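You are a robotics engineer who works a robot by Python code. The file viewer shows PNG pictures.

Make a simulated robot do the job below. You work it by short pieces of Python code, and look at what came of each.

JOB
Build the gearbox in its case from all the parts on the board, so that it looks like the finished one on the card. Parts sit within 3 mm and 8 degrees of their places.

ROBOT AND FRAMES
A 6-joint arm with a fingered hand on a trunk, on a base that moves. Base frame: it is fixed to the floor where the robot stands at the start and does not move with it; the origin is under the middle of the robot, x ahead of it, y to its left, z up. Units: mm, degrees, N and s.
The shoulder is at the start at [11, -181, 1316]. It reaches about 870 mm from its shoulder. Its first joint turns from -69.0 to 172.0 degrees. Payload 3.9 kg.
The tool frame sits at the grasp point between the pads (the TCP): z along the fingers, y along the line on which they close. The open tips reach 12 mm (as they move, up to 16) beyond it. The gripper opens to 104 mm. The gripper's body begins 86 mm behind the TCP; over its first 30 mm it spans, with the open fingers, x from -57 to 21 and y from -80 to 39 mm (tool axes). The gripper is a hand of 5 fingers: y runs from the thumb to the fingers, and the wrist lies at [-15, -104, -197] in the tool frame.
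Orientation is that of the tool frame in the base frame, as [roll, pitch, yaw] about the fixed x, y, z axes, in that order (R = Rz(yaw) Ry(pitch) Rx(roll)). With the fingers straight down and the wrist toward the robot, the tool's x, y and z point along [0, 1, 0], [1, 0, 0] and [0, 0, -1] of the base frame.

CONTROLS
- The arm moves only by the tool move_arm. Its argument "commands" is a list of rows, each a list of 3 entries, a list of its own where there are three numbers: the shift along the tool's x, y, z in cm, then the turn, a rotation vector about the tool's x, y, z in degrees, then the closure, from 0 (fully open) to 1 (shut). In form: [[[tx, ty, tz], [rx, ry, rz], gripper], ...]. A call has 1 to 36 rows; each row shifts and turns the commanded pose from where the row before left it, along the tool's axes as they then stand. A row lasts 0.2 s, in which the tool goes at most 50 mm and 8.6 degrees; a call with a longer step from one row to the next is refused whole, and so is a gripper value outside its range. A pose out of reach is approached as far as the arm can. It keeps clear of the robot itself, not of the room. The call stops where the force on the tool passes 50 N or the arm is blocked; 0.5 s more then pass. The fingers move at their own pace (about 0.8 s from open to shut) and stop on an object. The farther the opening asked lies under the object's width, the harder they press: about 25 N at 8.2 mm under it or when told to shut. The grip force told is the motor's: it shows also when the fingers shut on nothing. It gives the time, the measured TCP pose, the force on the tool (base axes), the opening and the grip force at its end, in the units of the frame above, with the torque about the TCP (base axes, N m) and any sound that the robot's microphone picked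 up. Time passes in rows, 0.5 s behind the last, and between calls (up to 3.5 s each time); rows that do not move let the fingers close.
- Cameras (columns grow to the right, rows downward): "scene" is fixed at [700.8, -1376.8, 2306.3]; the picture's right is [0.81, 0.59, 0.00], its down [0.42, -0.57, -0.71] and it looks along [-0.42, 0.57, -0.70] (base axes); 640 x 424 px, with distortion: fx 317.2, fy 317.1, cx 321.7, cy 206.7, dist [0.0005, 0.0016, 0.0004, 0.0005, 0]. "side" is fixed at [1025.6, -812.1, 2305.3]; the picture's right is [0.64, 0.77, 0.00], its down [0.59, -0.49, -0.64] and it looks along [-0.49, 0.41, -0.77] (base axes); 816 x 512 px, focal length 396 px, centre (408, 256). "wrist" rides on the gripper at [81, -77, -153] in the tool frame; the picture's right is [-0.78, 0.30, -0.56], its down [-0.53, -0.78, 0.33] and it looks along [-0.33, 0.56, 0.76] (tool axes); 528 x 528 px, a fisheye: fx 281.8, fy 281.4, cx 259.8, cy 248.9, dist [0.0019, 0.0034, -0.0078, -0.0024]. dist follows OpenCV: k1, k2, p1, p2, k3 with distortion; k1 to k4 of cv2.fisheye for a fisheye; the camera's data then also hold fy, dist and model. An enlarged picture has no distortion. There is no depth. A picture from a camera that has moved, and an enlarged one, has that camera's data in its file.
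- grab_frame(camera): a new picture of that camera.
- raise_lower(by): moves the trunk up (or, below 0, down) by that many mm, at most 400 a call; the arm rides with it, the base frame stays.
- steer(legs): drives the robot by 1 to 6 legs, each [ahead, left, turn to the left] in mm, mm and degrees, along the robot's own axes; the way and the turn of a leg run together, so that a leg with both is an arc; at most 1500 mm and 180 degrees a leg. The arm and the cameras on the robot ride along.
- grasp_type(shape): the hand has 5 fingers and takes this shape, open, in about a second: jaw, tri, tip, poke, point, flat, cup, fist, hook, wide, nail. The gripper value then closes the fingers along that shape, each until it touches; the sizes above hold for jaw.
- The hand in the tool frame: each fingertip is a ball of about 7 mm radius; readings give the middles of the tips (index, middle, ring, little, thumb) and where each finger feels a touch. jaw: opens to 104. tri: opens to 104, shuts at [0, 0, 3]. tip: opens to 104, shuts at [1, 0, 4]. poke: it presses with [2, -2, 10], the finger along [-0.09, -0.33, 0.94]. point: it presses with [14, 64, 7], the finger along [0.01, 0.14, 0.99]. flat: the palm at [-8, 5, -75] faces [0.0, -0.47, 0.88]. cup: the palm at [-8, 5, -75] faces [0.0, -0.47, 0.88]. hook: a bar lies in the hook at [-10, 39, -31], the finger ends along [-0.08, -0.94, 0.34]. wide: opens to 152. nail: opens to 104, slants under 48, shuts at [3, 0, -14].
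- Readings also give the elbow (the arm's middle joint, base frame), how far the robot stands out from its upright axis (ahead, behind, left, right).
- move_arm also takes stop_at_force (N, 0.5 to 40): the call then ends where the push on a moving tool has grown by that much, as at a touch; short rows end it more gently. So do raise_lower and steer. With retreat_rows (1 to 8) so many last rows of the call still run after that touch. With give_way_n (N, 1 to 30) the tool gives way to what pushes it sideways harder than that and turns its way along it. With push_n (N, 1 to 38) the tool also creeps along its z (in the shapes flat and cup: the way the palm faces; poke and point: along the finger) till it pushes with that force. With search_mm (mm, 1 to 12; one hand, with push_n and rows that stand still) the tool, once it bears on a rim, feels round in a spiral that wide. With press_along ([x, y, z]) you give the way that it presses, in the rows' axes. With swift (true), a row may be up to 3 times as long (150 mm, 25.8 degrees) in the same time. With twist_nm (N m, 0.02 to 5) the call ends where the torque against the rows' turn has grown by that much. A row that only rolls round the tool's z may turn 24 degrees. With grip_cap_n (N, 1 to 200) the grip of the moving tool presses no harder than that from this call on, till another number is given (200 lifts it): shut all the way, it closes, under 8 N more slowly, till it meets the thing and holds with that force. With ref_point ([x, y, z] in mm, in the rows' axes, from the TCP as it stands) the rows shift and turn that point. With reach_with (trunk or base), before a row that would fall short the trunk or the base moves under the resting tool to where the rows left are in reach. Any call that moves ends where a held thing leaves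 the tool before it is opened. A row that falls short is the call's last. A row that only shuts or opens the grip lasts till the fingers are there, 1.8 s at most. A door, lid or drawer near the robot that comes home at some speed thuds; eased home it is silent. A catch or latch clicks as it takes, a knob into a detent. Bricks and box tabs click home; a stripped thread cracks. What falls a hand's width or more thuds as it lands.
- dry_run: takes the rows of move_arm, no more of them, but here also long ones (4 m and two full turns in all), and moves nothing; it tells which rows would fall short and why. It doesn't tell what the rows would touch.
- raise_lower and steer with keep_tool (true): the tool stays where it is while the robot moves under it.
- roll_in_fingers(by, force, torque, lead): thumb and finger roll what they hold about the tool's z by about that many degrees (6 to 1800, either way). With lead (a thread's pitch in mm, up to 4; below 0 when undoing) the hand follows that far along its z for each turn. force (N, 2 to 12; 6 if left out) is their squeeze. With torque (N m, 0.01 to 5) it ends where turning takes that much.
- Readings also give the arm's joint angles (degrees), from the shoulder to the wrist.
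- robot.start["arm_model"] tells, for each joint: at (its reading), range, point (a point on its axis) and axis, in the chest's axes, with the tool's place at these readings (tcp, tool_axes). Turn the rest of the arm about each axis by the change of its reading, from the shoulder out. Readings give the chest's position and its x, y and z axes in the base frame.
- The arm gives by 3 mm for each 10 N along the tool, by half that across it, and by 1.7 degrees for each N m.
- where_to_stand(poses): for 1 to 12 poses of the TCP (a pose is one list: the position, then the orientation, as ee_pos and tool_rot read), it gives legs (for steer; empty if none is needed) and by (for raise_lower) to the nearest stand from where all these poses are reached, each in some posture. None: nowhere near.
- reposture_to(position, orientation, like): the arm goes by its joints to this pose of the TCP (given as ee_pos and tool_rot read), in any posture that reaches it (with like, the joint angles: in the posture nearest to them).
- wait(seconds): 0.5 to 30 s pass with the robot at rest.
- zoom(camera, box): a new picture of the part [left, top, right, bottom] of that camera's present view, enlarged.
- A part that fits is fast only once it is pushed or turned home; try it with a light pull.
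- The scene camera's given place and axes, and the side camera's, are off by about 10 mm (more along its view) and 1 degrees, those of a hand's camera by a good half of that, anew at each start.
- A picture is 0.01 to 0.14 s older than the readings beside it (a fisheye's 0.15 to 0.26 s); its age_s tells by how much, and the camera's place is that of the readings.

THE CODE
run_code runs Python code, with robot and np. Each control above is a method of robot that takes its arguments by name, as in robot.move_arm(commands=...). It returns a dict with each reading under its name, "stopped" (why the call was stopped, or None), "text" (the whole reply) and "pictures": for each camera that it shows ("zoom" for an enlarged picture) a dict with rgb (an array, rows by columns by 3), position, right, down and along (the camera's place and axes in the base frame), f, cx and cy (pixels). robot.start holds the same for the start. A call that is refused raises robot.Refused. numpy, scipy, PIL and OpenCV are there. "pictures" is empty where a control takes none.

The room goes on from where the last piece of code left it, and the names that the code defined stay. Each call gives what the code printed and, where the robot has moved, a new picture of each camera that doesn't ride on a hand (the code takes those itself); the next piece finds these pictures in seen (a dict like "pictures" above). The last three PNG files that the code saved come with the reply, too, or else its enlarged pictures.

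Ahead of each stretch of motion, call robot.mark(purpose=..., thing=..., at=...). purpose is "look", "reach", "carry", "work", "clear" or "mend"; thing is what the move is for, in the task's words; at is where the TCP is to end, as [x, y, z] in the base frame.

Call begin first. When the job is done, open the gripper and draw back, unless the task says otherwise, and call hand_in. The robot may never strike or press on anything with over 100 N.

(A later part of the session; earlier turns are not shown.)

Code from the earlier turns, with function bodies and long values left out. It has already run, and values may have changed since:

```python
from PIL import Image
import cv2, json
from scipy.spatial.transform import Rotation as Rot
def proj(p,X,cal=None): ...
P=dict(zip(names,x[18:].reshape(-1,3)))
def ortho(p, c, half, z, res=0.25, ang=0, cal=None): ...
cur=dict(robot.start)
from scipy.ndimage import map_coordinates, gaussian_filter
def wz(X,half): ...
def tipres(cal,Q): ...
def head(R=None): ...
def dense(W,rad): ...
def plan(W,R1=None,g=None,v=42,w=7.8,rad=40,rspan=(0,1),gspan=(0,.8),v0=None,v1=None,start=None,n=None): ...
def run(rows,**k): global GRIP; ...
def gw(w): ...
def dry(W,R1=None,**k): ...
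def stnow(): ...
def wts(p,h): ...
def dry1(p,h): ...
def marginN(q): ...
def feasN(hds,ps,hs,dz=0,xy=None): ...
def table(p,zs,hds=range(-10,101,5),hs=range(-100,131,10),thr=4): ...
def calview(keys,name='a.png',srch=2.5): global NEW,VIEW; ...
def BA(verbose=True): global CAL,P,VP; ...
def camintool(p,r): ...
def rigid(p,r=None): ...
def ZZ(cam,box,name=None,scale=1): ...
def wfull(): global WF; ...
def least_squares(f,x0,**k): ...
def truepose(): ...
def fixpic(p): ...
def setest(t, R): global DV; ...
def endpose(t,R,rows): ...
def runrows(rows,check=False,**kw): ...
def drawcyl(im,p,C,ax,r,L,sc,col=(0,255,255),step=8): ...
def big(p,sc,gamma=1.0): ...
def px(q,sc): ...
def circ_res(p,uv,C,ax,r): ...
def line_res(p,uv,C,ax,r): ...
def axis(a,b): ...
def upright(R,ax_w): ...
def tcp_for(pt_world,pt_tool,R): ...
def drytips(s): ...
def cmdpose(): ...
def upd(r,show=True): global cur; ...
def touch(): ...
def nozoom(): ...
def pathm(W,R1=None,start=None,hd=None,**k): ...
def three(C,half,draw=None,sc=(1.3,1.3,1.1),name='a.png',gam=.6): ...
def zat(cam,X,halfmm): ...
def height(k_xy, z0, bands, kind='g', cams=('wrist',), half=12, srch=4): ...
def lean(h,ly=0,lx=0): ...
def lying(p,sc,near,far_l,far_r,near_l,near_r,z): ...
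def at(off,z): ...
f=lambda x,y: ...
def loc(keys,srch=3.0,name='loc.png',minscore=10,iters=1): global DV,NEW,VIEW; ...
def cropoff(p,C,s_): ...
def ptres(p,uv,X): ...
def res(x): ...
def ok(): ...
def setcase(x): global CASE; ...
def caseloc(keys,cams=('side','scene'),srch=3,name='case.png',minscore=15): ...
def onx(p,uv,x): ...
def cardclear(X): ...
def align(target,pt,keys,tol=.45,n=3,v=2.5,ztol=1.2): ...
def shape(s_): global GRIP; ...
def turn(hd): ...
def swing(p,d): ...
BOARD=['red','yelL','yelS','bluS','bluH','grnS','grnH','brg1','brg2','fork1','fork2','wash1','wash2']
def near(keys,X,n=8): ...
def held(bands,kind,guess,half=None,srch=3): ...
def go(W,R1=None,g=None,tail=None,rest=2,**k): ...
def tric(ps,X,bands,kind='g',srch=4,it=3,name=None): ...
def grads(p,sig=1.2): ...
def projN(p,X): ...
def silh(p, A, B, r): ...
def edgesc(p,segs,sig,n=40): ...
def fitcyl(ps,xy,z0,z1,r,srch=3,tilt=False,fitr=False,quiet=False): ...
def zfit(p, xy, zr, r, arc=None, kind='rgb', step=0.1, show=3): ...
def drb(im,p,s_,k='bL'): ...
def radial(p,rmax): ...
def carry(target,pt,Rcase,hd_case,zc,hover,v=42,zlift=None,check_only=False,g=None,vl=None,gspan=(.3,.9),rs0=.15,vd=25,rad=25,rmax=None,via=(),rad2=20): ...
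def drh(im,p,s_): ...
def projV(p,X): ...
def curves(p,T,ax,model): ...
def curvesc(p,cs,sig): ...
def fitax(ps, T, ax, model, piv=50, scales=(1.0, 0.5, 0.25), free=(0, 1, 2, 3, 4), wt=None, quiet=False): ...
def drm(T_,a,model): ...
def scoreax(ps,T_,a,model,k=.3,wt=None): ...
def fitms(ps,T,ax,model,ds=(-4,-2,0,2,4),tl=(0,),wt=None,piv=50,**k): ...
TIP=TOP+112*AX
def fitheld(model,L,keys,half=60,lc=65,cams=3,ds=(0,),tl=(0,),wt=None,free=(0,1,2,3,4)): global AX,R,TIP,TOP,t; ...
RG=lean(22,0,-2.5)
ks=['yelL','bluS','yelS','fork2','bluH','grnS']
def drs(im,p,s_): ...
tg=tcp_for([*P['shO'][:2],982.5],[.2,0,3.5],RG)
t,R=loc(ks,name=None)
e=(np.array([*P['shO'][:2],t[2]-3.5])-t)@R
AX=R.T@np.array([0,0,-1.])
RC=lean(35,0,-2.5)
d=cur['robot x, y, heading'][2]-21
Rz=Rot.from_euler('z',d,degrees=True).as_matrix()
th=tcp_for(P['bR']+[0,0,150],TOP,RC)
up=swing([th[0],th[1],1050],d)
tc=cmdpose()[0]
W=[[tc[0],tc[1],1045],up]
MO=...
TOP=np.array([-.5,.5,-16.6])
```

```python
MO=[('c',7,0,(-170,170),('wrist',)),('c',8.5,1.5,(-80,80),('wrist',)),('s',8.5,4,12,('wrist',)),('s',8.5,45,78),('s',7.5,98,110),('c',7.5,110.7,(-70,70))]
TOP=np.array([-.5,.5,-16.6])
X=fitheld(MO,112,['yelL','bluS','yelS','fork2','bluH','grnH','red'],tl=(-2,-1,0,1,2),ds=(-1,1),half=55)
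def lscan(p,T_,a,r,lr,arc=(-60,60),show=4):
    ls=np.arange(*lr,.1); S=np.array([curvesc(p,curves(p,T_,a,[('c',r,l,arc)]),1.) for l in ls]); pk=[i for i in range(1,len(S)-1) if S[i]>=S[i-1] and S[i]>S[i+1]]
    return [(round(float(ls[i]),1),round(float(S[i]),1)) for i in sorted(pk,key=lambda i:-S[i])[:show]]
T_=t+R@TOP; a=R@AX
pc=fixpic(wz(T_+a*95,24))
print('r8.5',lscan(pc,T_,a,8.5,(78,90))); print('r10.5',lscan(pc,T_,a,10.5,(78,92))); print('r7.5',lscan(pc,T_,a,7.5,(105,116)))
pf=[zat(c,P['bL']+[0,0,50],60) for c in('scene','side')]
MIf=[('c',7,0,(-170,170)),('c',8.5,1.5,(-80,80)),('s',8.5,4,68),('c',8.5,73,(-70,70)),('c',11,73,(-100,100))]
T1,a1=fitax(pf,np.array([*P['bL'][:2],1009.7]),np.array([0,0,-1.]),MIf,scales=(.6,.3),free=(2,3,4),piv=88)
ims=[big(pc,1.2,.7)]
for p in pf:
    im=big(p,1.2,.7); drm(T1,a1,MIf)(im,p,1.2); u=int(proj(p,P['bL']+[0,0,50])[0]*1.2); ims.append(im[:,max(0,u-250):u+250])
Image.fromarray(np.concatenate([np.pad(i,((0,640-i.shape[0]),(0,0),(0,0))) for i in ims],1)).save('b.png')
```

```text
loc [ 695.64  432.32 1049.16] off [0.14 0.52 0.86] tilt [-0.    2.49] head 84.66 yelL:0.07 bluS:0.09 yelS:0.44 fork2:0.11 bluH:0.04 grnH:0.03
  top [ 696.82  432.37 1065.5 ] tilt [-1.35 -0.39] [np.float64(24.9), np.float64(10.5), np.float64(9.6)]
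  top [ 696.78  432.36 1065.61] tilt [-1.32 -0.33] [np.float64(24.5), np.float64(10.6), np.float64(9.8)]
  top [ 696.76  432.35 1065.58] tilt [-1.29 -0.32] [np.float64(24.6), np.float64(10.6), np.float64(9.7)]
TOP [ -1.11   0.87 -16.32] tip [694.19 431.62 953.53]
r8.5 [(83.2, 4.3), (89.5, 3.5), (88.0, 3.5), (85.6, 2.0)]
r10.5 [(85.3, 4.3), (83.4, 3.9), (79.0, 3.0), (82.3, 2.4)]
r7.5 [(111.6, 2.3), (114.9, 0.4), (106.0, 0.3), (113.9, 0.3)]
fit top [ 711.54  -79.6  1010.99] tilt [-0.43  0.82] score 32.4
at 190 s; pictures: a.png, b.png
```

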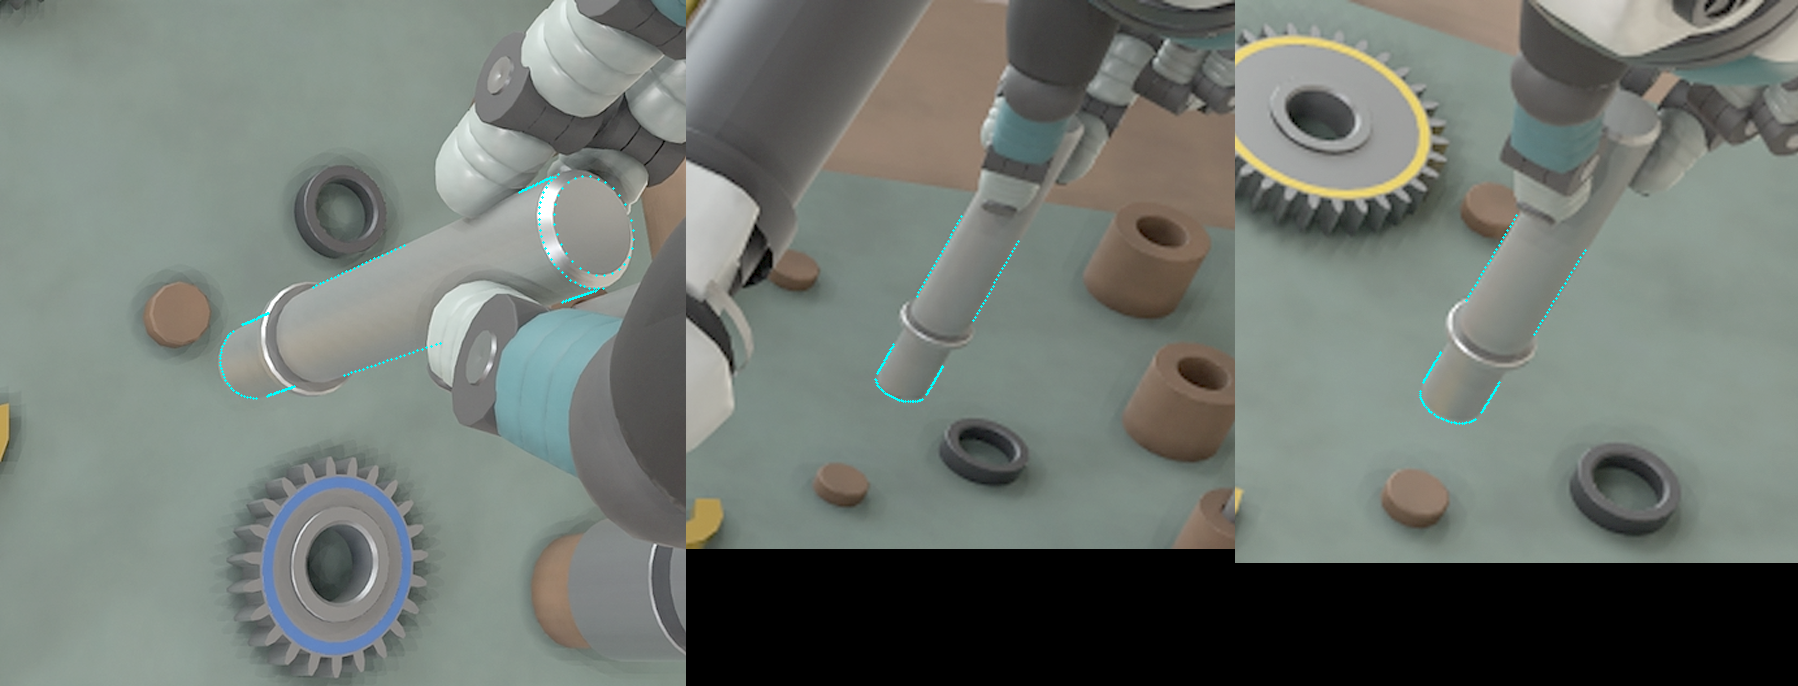

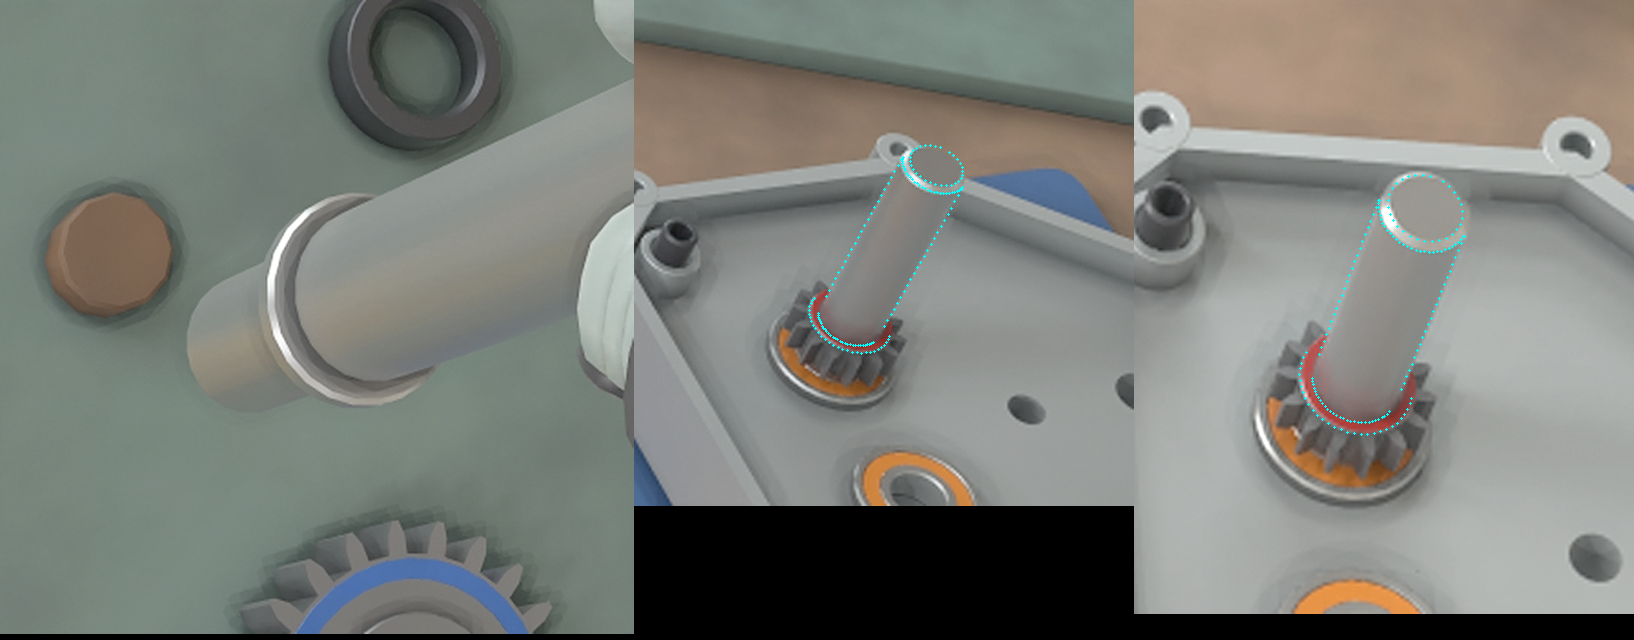

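```python
turn(21)
t0,R0=cmdpose(); RC=upright(R0,R0@AX)
tg=tcp_for(P['sR']+[0,0,5],TIP,RC)
go([tg],RC,v=12,v1=4,far=True,rest=3); ok()
KEYS=['rail','drum','e1','e2','e3','e6','e7','e8']
loc(KEYS,srch=4,iters=2)
X=fitheld(MO,112,KEYS,tl=(-1,0,1)); print(X-P['sR'])
```

```text
t 192.7 pos [746.8, -112.8, 1049.8] F [-0.2, 0.0, -2.2] T [0.02, 0.01, 0.02] w 8.2 gf 9.4 stop  ['touch: [[4.8, 6.1, 4.6], [-5.8, 6.7, 4.4], -, -, [-0.6, -7.4, 3.4]]']
  base [133.7, 106.0, 20.9]
t 194.0 pos [746.9, -113.0, 1023.3] F [-0.3, 0.3, -2.3] T [0.02, 0.0, 0.0] w 8.3 gf 9.3 stop  ['mean force: [-0.01, -0.34, -1.85]', 'touch: [[4.4, 5.6, 4.7], [-5.9, 6.8, 3.3], -, -, [-0.7, -8.2, 3.0]]']
  rows 6 free est [ 746.51 -112.26 1023.05] q [13, 51, 0, 106, 54, -73, -1]
loc [ 747.01 -113.62 1023.32] off [ 0.11 -0.62  0.02] tilt [2.85 0.93] head 34.78 drum:0.03 e1:0.17 e2:0.08 e3:0.09 e6:0.01 e7:0.02 e8:0.06
loc [ 747.   -113.61 1023.32] off [ 0.1  -0.61  0.02] tilt [2.85 0.92] head 34.78 drum:0.03 e1:0.17 e2:0.08 e3:0.10 e6:0.01 e7:0.02 e8:0.06
  top [ 747.88 -114.19 1039.65] tilt [-0.67  0.01] [np.float64(24.8), np.float64(11.1), np.float64(14.7)]
  top [ 747.88 -114.19 1039.65] tilt [-0.68  0.01] [np.float64(24.8), np.float64(11.1), np.float64(14.7)]
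  top [ 747.87 -114.19 1039.66] tilt [-0.67  0.  ] [np.float64(24.8), np.float64(11.1), np.float64(14.7)]
TOP [ -1.22   1.2  -16.28] tip [ 746.56 -114.18  927.66]
[-0.43 -1.26  5.24]
at 194 s; pictures: scene, side, loc.png, a.png
```

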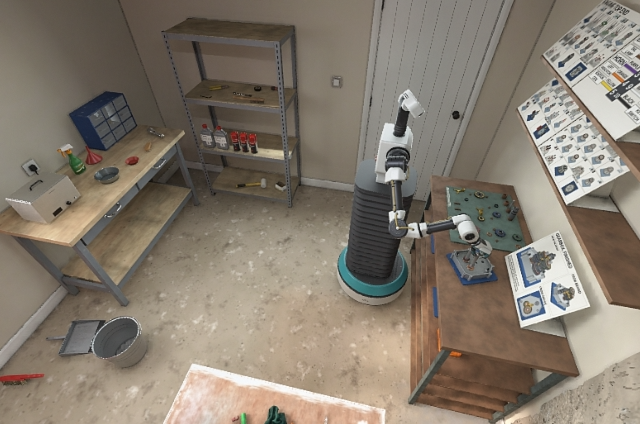

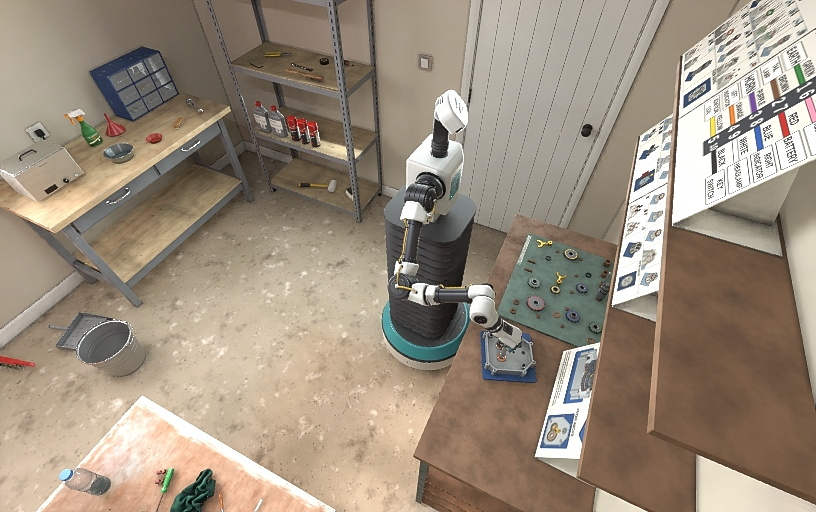

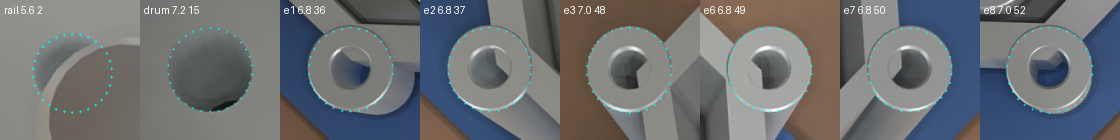

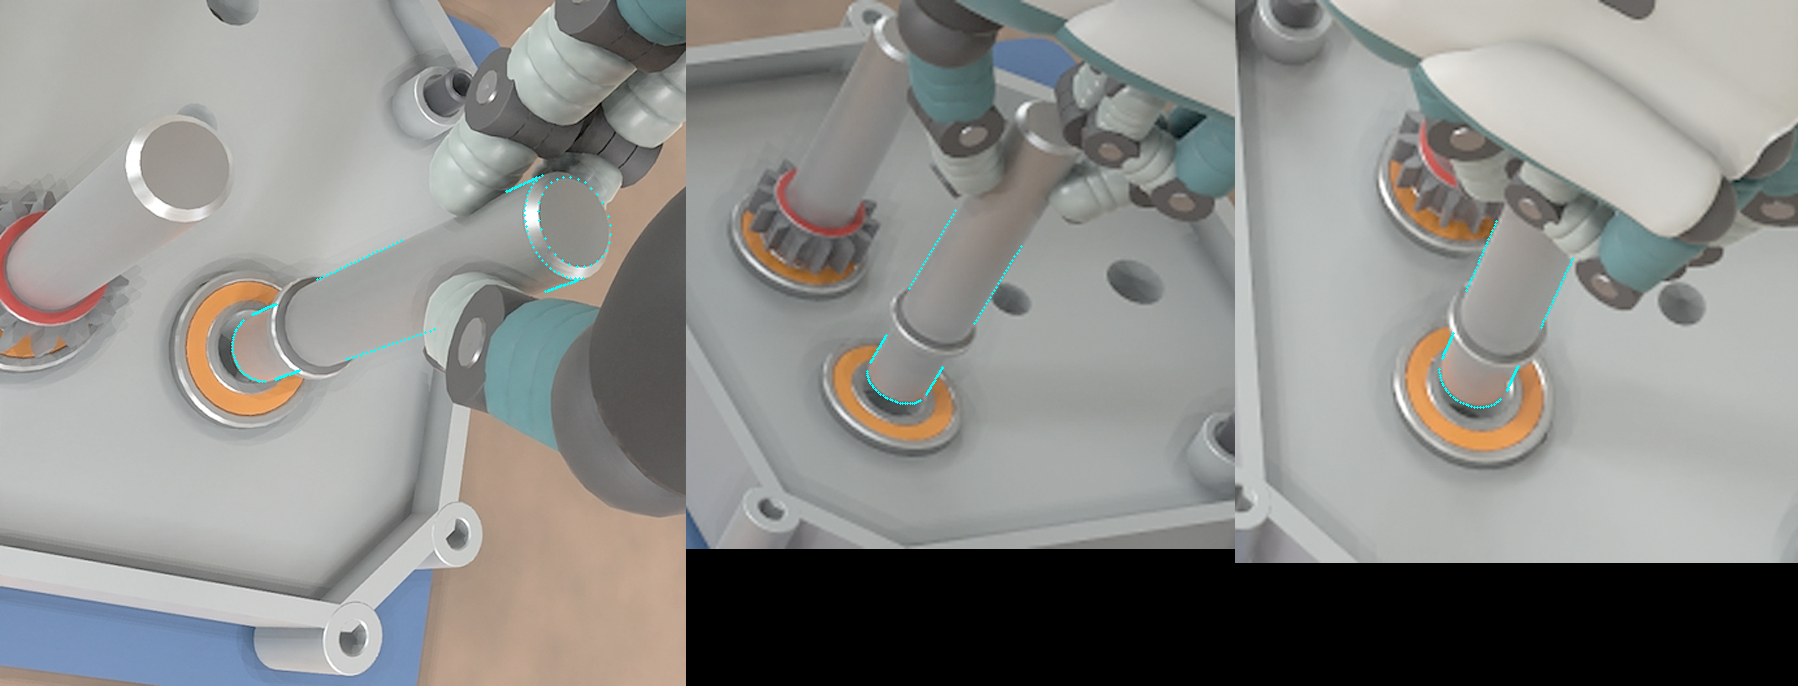

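```python
R1=upright(R,R@AX)
a_=tcp_for(P['sR']+[0,0,2.5],TIP,R1)
go([a_,a_-[0,0,29.5]],R1,rspan=(0,.08),v=4,v0=1.2,v1=3,rad=1,kw=dict(stop_at_force=5),rest=2)
print(cur['text'])
MO2=MO[:4]
X=fitheld(MO2,112,KEYS,lc=50); print(X-P['sR'])
```

```text
t 196.4 pos [745.4, -110.1, 992.6] F [-1.2, -0.7, 1.4] T [0.01, 0.0, 0.03] w 8.4 gf 8.6 stop  ['mean force: [0.01, 0.26, 1.37]', 'touch: [[4.6, 5.9, 4.9], [-7.5, 6.6, 3.9], -, -, [-0.4, -7.7, 3.5]]']
  rows 11 free est [ 746.31 -112.34  991.08] q [11, 48, 0, 104, 52, -69, -3]
time_s: 196.4
ee_pos: [745.4, -110.1, 992.6]
tool_rot: [176.5, 1.2, 124.8]
wrist_force: [-1.2, -0.7, 1.4]
mean force: [0.01, 0.26, 1.37]
torque: [0.01, 0.0, 0.03]
gripper_width: 8.4
grasp_force: 8.6
shape: tri
fingertips: [[9.5, 9.7, 3.7], [-8.6, 10.5, 4.3], [-25.0, -3.6, -65.9], [-36.7, -6.5, -71.6], [0.3, -13.8, 2.9]]
touch: [[4.6, 5.9, 4.9], [-7.5, 6.6, 3.9], -, -, [-0.4, -7.7, 3.5]]
joint angles: [10.6, 47.8, 0.0, 104.5, 51.5, -69.4, -3.2]
elbow: [363.4, -267.5, 1100.9]
joints allow a turn about the tool's z of: [120.0, -70.0]
trunk travel left (down, up): [-417.0, 40.0]
robot x, y, heading: [133.6, 105.9, 20.9]
stands out: [545.0, 313.0, 284.0, 504.0]
chest position: [110.8, 90.3, 1314.4]
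chest axes: [[0.9346, 0.3557, -0.0054], [-0.3557, 0.9346, 0.0035], [0.0063, -0.0014, 1.0]]
loc [ 745.32 -111.82  993.01] off [-0.08 -1.72  0.41] tilt [3.55 0.91] head 34.80 drum:0.03 e1:0.20 e2:0.07 e3:0.14 e6:0.03 e7:0.04 e8:0.14
  top [ 746.31 -113.12 1008.74] tilt [0.66 0.12] [np.float64(16.5), np.float64(3.5), np.float64(4.8)]
TOP [ -1.97   1.01 -15.65] tip [ 747.59 -112.89  896.75]
[  0.6    0.03 -25.67]
at 199 s; pictures: scene, side, a.png
```

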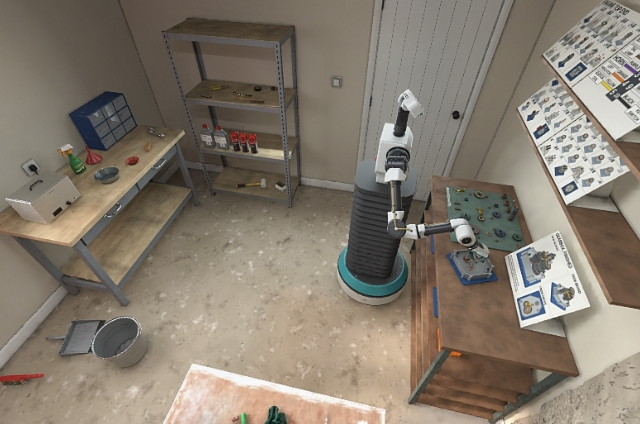

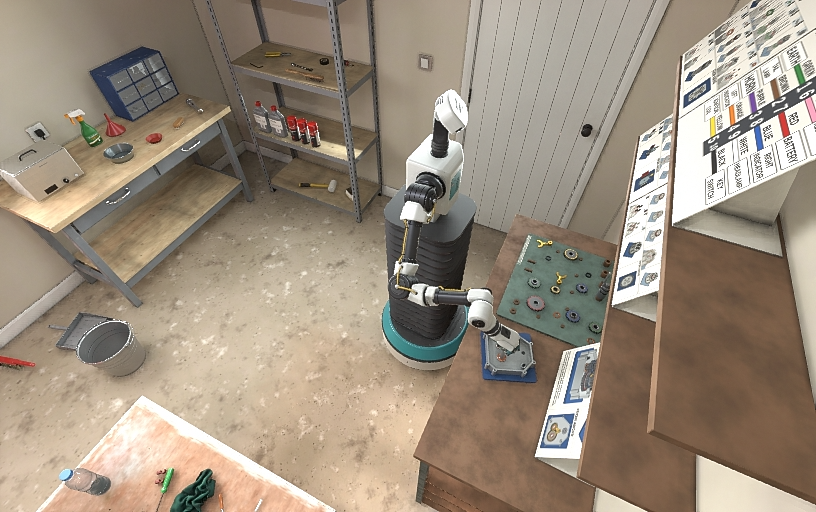

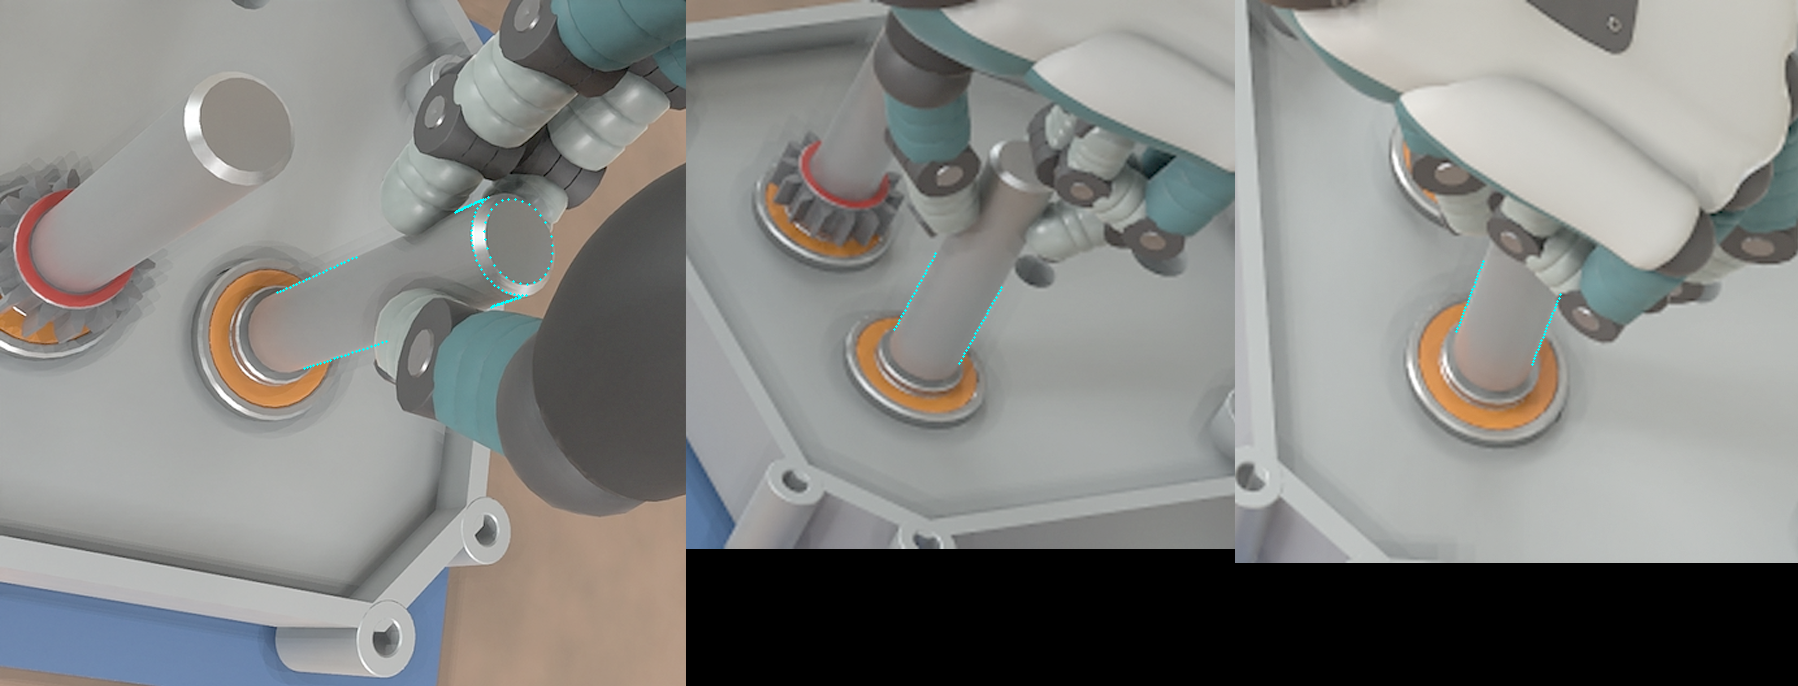

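```python
robot.mark(purpose='clear',thing='output shaft',at=[746,-112,993])
runrows([[[0,0,0],[0,0,0],gw(40)],[[0,0,0],[0,0,0],gw(40)]]); ok()
t,R=loc(KEYS,name=None)
MT=[('c',7,0,(-170,170)),('c',8.5,1.5,(-80,80)),('s',8.5,4,14),('s',8.5,45,68)]
SH={}
ims=[]
for k in('bL','bR'):
    C=P[k]+[0,0,55]; ps=[fixpic(wz(C,55)),zat('scene',C,55)]
    T1,a1=fitax(ps,np.array([*P[k][:2],1009.7]),np.array([0,0,-1.]),MT,scales=(.6,.3),free=(2,3,4),piv=90); SH[k]=T1
    im=big(ps[0],1.1,.7); drm(T1,a1,MT)(im,ps[0],1.1); ims.append(im)
def phase(p,C,N,r0,r1,arc=None,show=False,res=.1):
    # angle (deg, world) of a tooth of a gear with N teeth, from its top face at C
    th=np.radians(np.arange(*(arc or(0,360)),.5)); rs=np.arange(r0,r1,.15)
    X=np.stack([C[0]+rs[:,None]*np.cos(th),C[1]+rs[:,None]*np.sin(th),np.full((len(rs),len(th)),C[2])],-1); U=projV(p,X.reshape(-1,3))
    I=np.stack([map_coordinates(p['rgb'][...,i].astype(np.float32),[U[:,1],U[:,0]],order=1).reshape(len(rs),len(th)) for i in range(3)],-1)
    return I,np.degrees(th)
pp_=fixpic(wz(P['bL']+[0,0,17],24))
o=ortho(pp_,P['bL'],20,937.2,.0625); ims.append(o[:580,:580] if False else cv2.resize(o,(580,580)))
Image.fromarray(np.concatenate([np.pad(i,((0,590-i.shape[0]),(0,0),(0,0))) for i in ims],1)).save('b.png')
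```

```text
t 200.4 pos [744.4, -110.8, 990.4] F [0.0, 0.2, 0.1] T [-0.01, 0.03, -0.01] w 40.0 gf 0.0 stop  ['mean force: [-0.05, 0.27, 0.48]']
  rows 2 free est [ 745.32 -111.82  993.01] head 34.8 q [10, 48, 0, 104, 51, -69, -3]
loc [ 745.27 -112.49  991.11] off [ 0.87 -1.69  0.71] tilt [3.55 0.88] head 34.85 drum:0.03 e1:0.22 e2:0.05 e3:0.11 e7:0.07 e8:0.13
fit top [ 713.89  -77.96 1003.04] tilt [-1.92 -0.25] score 24.6
fit top [ 747.33 -113.14 1008.74] tilt [-0.22  0.14] score 22.6
at 200 s; pictures: scene, side, b.png
```

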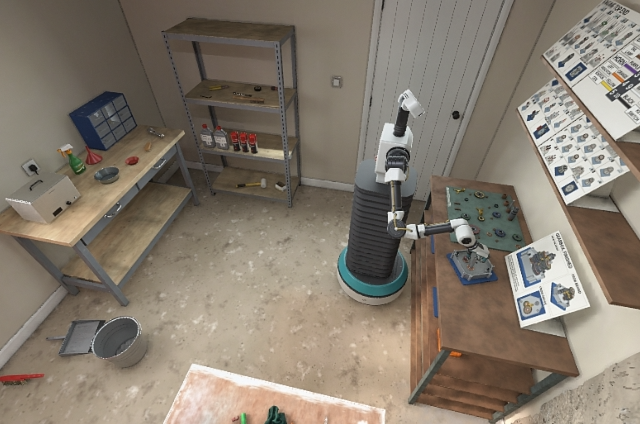

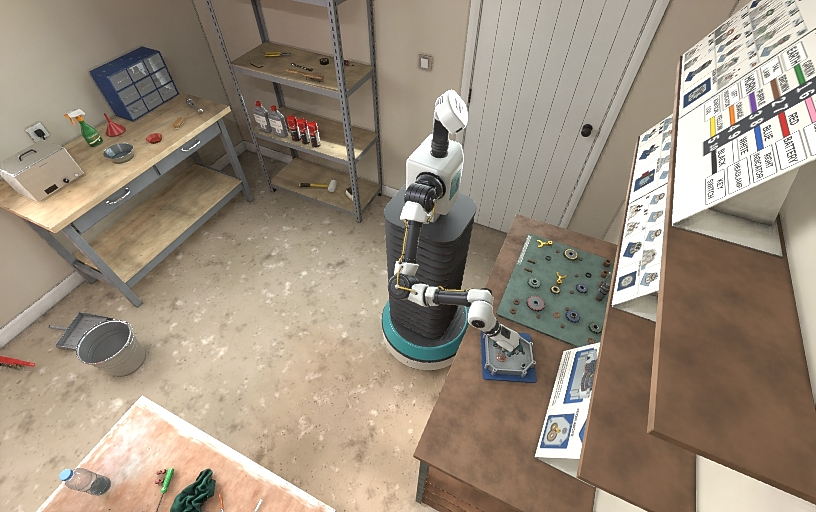

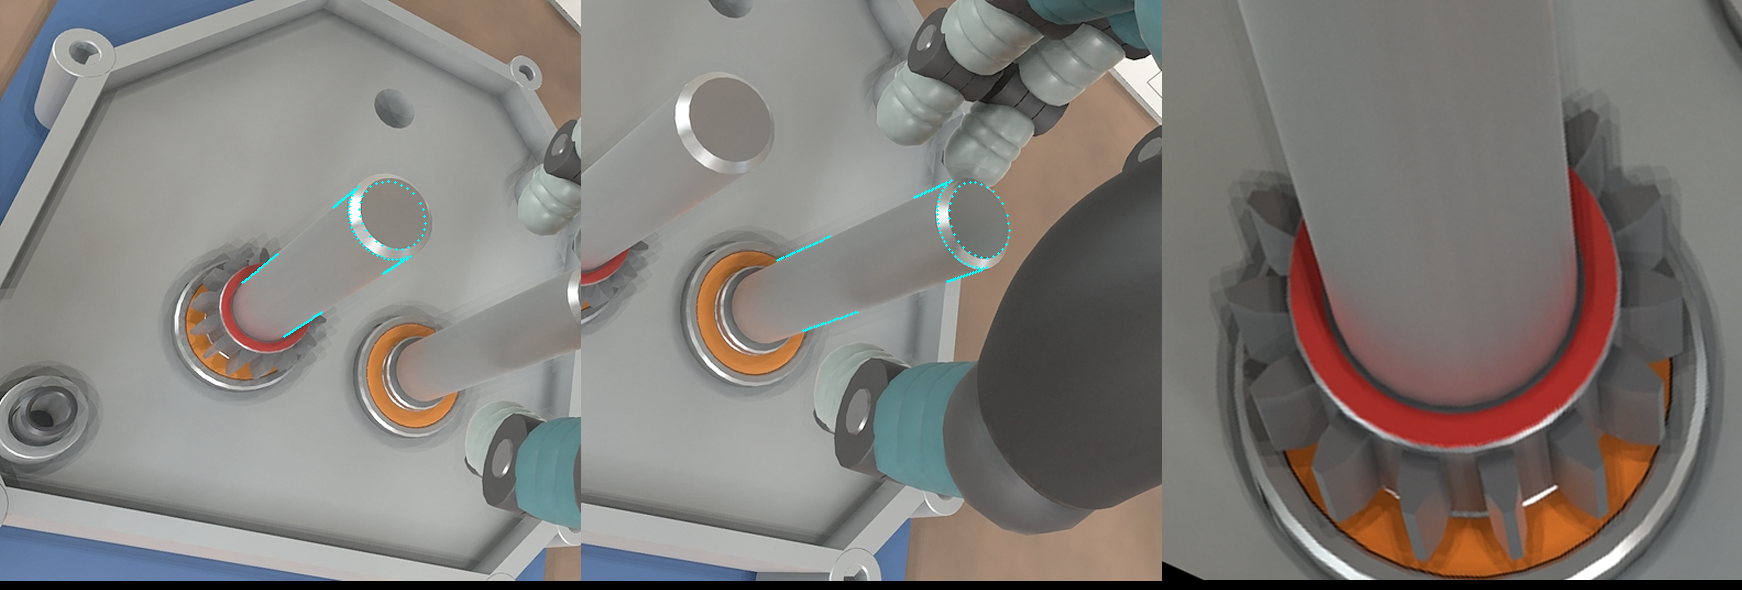

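```python
RG=lean(70,0,-.8)
robot.mark(purpose='reach',thing='red gear',at=[671,193,903.5])
carry([*P['red'][:2],903.5],[.3,-.5,0],RG,46,1034,22,zlift=1034,rad=8,vd=35,rs0=.3,g=gw(86),check_only=True)
print(table(P['red'],[903,1035],hds=range(35,60,5)))
```

```text
up [ 657.69  -42.77 1034.  ] head 45 margins [21, 18, 17, 17, 17, 18] [20, 22, 25, 27, 29]
 35:[70,100] 40:[50,110] 45:[30,130] 50:[10,130]* 55:[10,20]
at 200 s; pictures: scene, side
```

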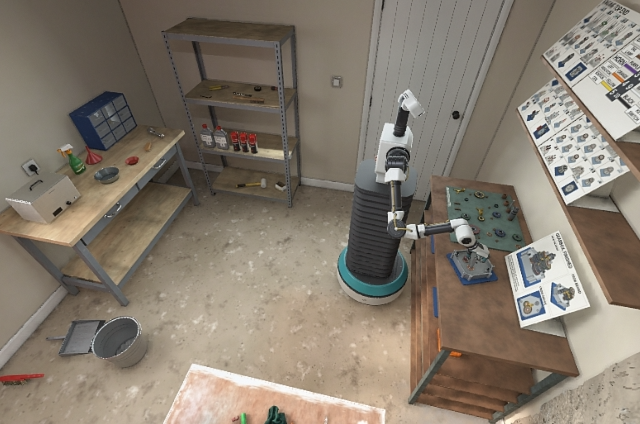

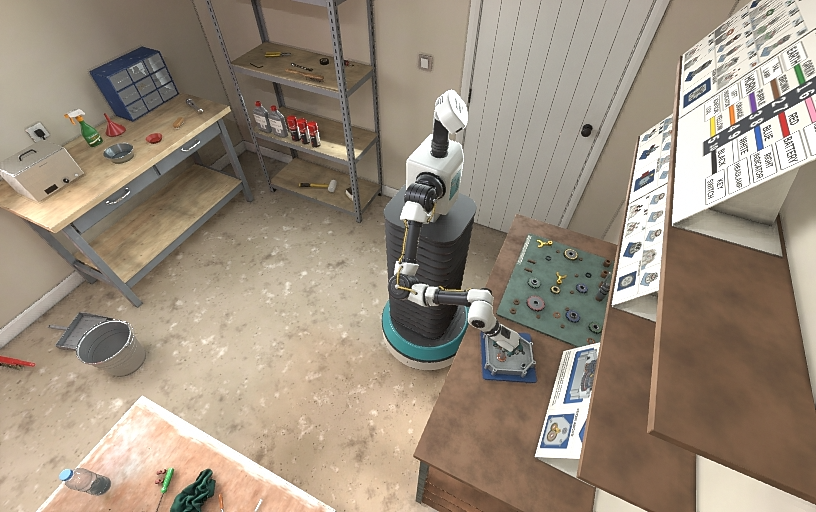

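```python
carry([*P['red'][:2],903.5],[.3,-.5,0],RG,46,1034,22,zlift=1034,rad=8,vd=35,rs0=.3,g=gw(86))
ks=near(BOARD,P['red'],8)
t,R=loc(ks,srch=4,iters=2)
MT=[('c',7,0,(-170,170)),('c',8.5,1.5,(-80,80)),('s',8.5,4,68)]
ims=[]
for k in('bL','bR'):
    C=P[k]+[0,0,55]; ps=[zat('side',C,55),zat('scene',C,55)]
    T1,a1=fitax(ps,np.array([*P[k][:2],1009.7]),np.array([0,0,-1.]),MT,scales=(.6,.3),free=(2,3,4),piv=90); SH[k]=T1
pr=fixpic(wz(P['red'],46)); pp_=zat('side',P['bL']+[0,0,17],24)
ims=[cv2.resize(ortho(pr,P['red'],42,902.2,.14),(600,600)),cv2.resize(ortho(pp_,P['bL'],20,937.2,.0667),(600,600)),cv2.resize(ortho(zat('scene',P['bL']+[0,0,17],24),P['bL'],20,937.2,.0667),(600,600))]
Image.fromarray(np.concatenate(ims,1)).save('b.png')
```

```text
up [ 657.69  -42.77 1034.  ] head 45 margins [21, 18, 17, 17, 17, 18] [20, 22, 25, 27, 29]
t 202.5 pos [657.3, -43.1, 1033.7] F [-0.9, 0.4, -0.6] T [0.0, -0.03, 0.02] w 86.5 gf 0.0 stop  []
  rows 7 free est [ 657.69  -42.77 1034.  ] q [5, 52, 0, 125, 56, -77, 6]
t 204.3 pos [670.9, 187.1, 1034.1] F [-0.4, 0.5, 0.3] T [0.0, 0.02, 0.02] w 86.5 gf 0.1 stop  []
  base [132.2, 104.9, 45.5]
t 206.3 pos [672.1, 194.7, 926.4] F [0.1, 0.0, -0.3] T [-0.01, 0.0, 0.0] w 86.5 gf 0.0 stop  ['mean force: [-0.13, 0.02, -0.17]']
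  rows 7 free est [671.27 193.59 925.51] q [1, 36, 0, 115, 45, -73, -9]
loc [671.14 191.94 924.91] off [-0.96 -2.76 -1.49] tilt [0.25 0.95] head 69.97 red:0.04 grnH:0.01 yelS:0.06 fork2:0.03 bluS:0.05
fit top [ 711.41  -77.74 1008.77] tilt [-0.34 -0.38] score 19.4
fit top [ 747.48 -112.47 1008.88] tilt [-0.32 -0.29] score 19.3
at 206 s; pictures: scene, side, loc.png, b.png
```

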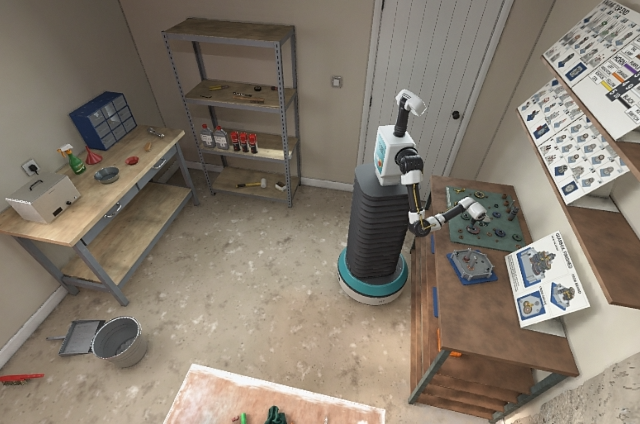

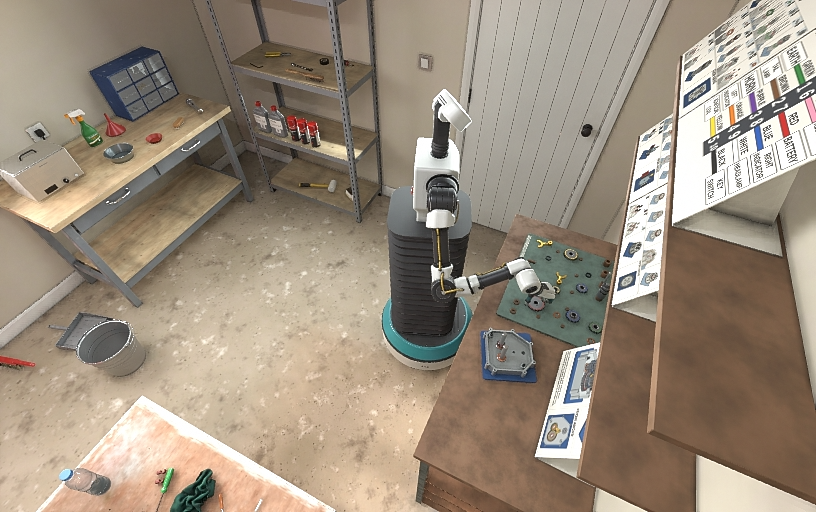

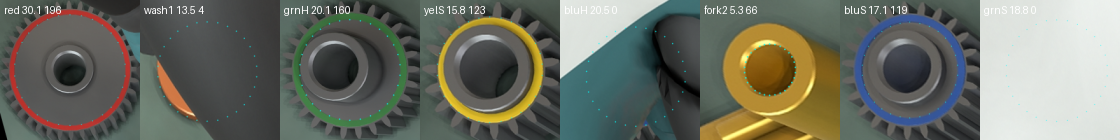

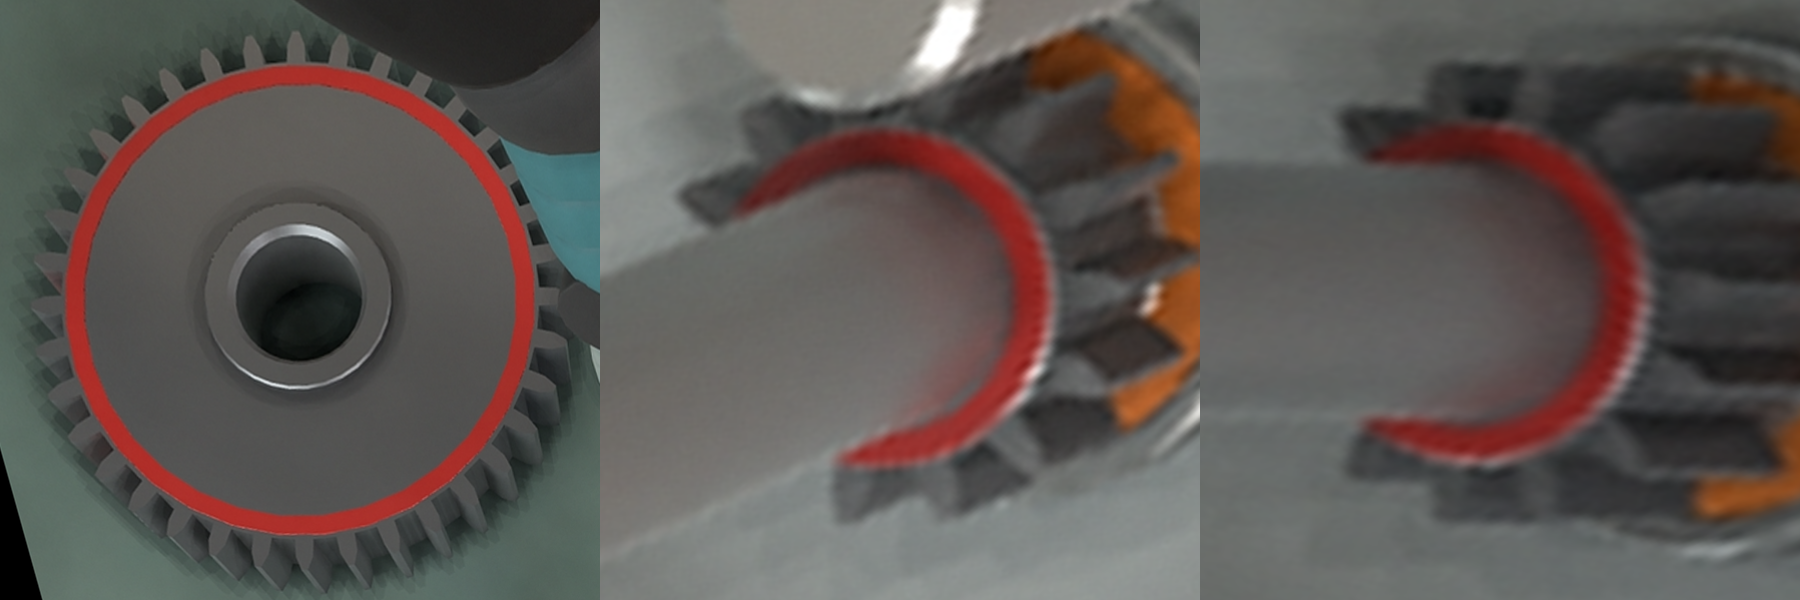

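```python
NT=dict(pin=14,red=36,bluS=23,bluH=27,grnH=26,grnS=24,yelS=19,yelL=31)
def teeth(p,C,N,ph,e1=np.array([1.,0,0]),e2=np.array([0,1.,0]),sel=None):
    rp=N; prof=np.array([[rp-1.7,1.2],[rp-.8,1.2],[rp,1.1],[rp+.7,.9],[rp+1.3,.7],[rp+1.9,.5]]); out=[]
    for i in range(N):
        a=ph+360/N*i
        if sel is not None and not sel(a): continue
        a=np.radians(a); u=np.cos(a)*e1+np.sin(a)*e2; v=-np.sin(a)*e1+np.cos(a)*e2
        for s_ in(1,-1): out.append(projV(p,C+prof[:,:1]*u+s_*prof[:,1:]*v))
    return out
def tphase(ps,C,N,name=None,sel=None,**k):
    phs=np.linspace(0,360/N,60,endpoint=False)
    S=np.array([[curvesc(p,teeth(p,C,N,ph,sel=sel,**k),max(1.,round(.15*p['f']/np.linalg.norm(C-p['position']),1))) for ph in phs] for p in ps])
    S1=gaussian_filter(S.sum(0),1.2,mode='wrap'); i=int(np.argmax(S1)); a,b,c=S1[i-1],S1[i],S1[(i+1)%60]; ph=phs[i]+(phs[1])*.5*(a-c)/(a-2*b+c)
    print('phase',name,'%.2f of %.2f'%(ph,360/N),'contrast %.2f'%(b/np.median(S1)),[round(float(phs[np.argmax(gaussian_filter(s,1.2,mode='wrap'))]),1) for s in S]); return ph
def drt(C,N,ph,**k):
    def d(im,p,s_):
        for c in teeth(p,C,N,ph,**k): cv2.polylines(im,[np.round((c+.5)*s_-.5).astype(np.int32)],False,(0,255,255),1)
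    return d
phr=tphase([pr],P['red']+[0,0,.1],36,'red')
pf=[zat(c,P['bL']+[0,0,17],24) for c in('side','scene')]
for z in(936.7,937.2,937.7,938.2): php=tphase(pf,np.array([P['bL'][0]+.1,P['bL'][1]+.1,z]),14,'pin %.1f'%z)
php=tphase(pf,np.array([P['bL'][0]+.1,P['bL'][1]+.1,937.7]),14)
a=big(pr,1.2,.7); drt(P['red']+[0,0,.1],36,phr)(a,pr,1.2); b=big(pf[0],1.2,.7); drt(np.array([P['bL'][0]+.1,P['bL'][1]+.1,937.7]),14,php)(b,pf[0],1.2)
Image.fromarray(np.concatenate([np.pad(i,((0,640-i.shape[0]),(0,0),(0,0))) for i in(a,b)],1)).save('b.png')
tg=tcp_for([*P['red'][:2],903.5],[.3,-.5,0],RG); tg[2]=903.6
go([[tg[0],tg[1],t[2]-8],tg],RG,v=12,v1=3,rad=4); ok()
ks=['red','grnH','yelS','fork2','bluS']
t,R=loc(ks,name=None); e=(P['red']-t)@R; print(e,cur['fingertips'])
_=three(P['red'],60,None)
```

```text
phase red 0.96 of 10.00 contrast 2.24 [1.0]
phase pin 936.7 14.43 of 25.71 contrast 1.29 [14.1, 14.6]
phase pin 937.2 14.35 of 25.71 contrast 1.47 [14.1, 14.6]
phase pin 937.7 14.70 of 25.71 contrast 1.53 [15.0, 14.6]
phase pin 938.2 15.39 of 25.71 contrast 1.44 [15.4, 15.0]
phase None 14.70 of 25.71 contrast 1.53 [15.0, 14.6]
t 207.4 pos [672.0, 195.5, 905.0] F [0.8, 0.3, 0.1] T [0.04, -0.01, 0.0] w 86.5 gf 0.1 stop  ['mean force: [0.43, -0.06, 0.36]']
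  rows 5 free est [671.27 193.59 903.6 ] q [0, 33, 0, 112, 42, -72, -12]
loc [672.82 195.28 904.09] off [ 0.82 -0.22 -0.91] tilt [0.41 0.55] head 69.96 red:0.05 grnH:0.09 yelS:0.08 fork2:0.04 bluS:0.04
[ 1.19 -2.64  1.91] [[9.0, 50.2, 3.9], [-8.9, 49.6, 4.6], [-25.2, -7.1, -55.8], [-36.2, -7.7, -61.9], [-0.1, -51.0, 2.9]]
at 207 s; pictures: scene, side, b.png, a.png
```

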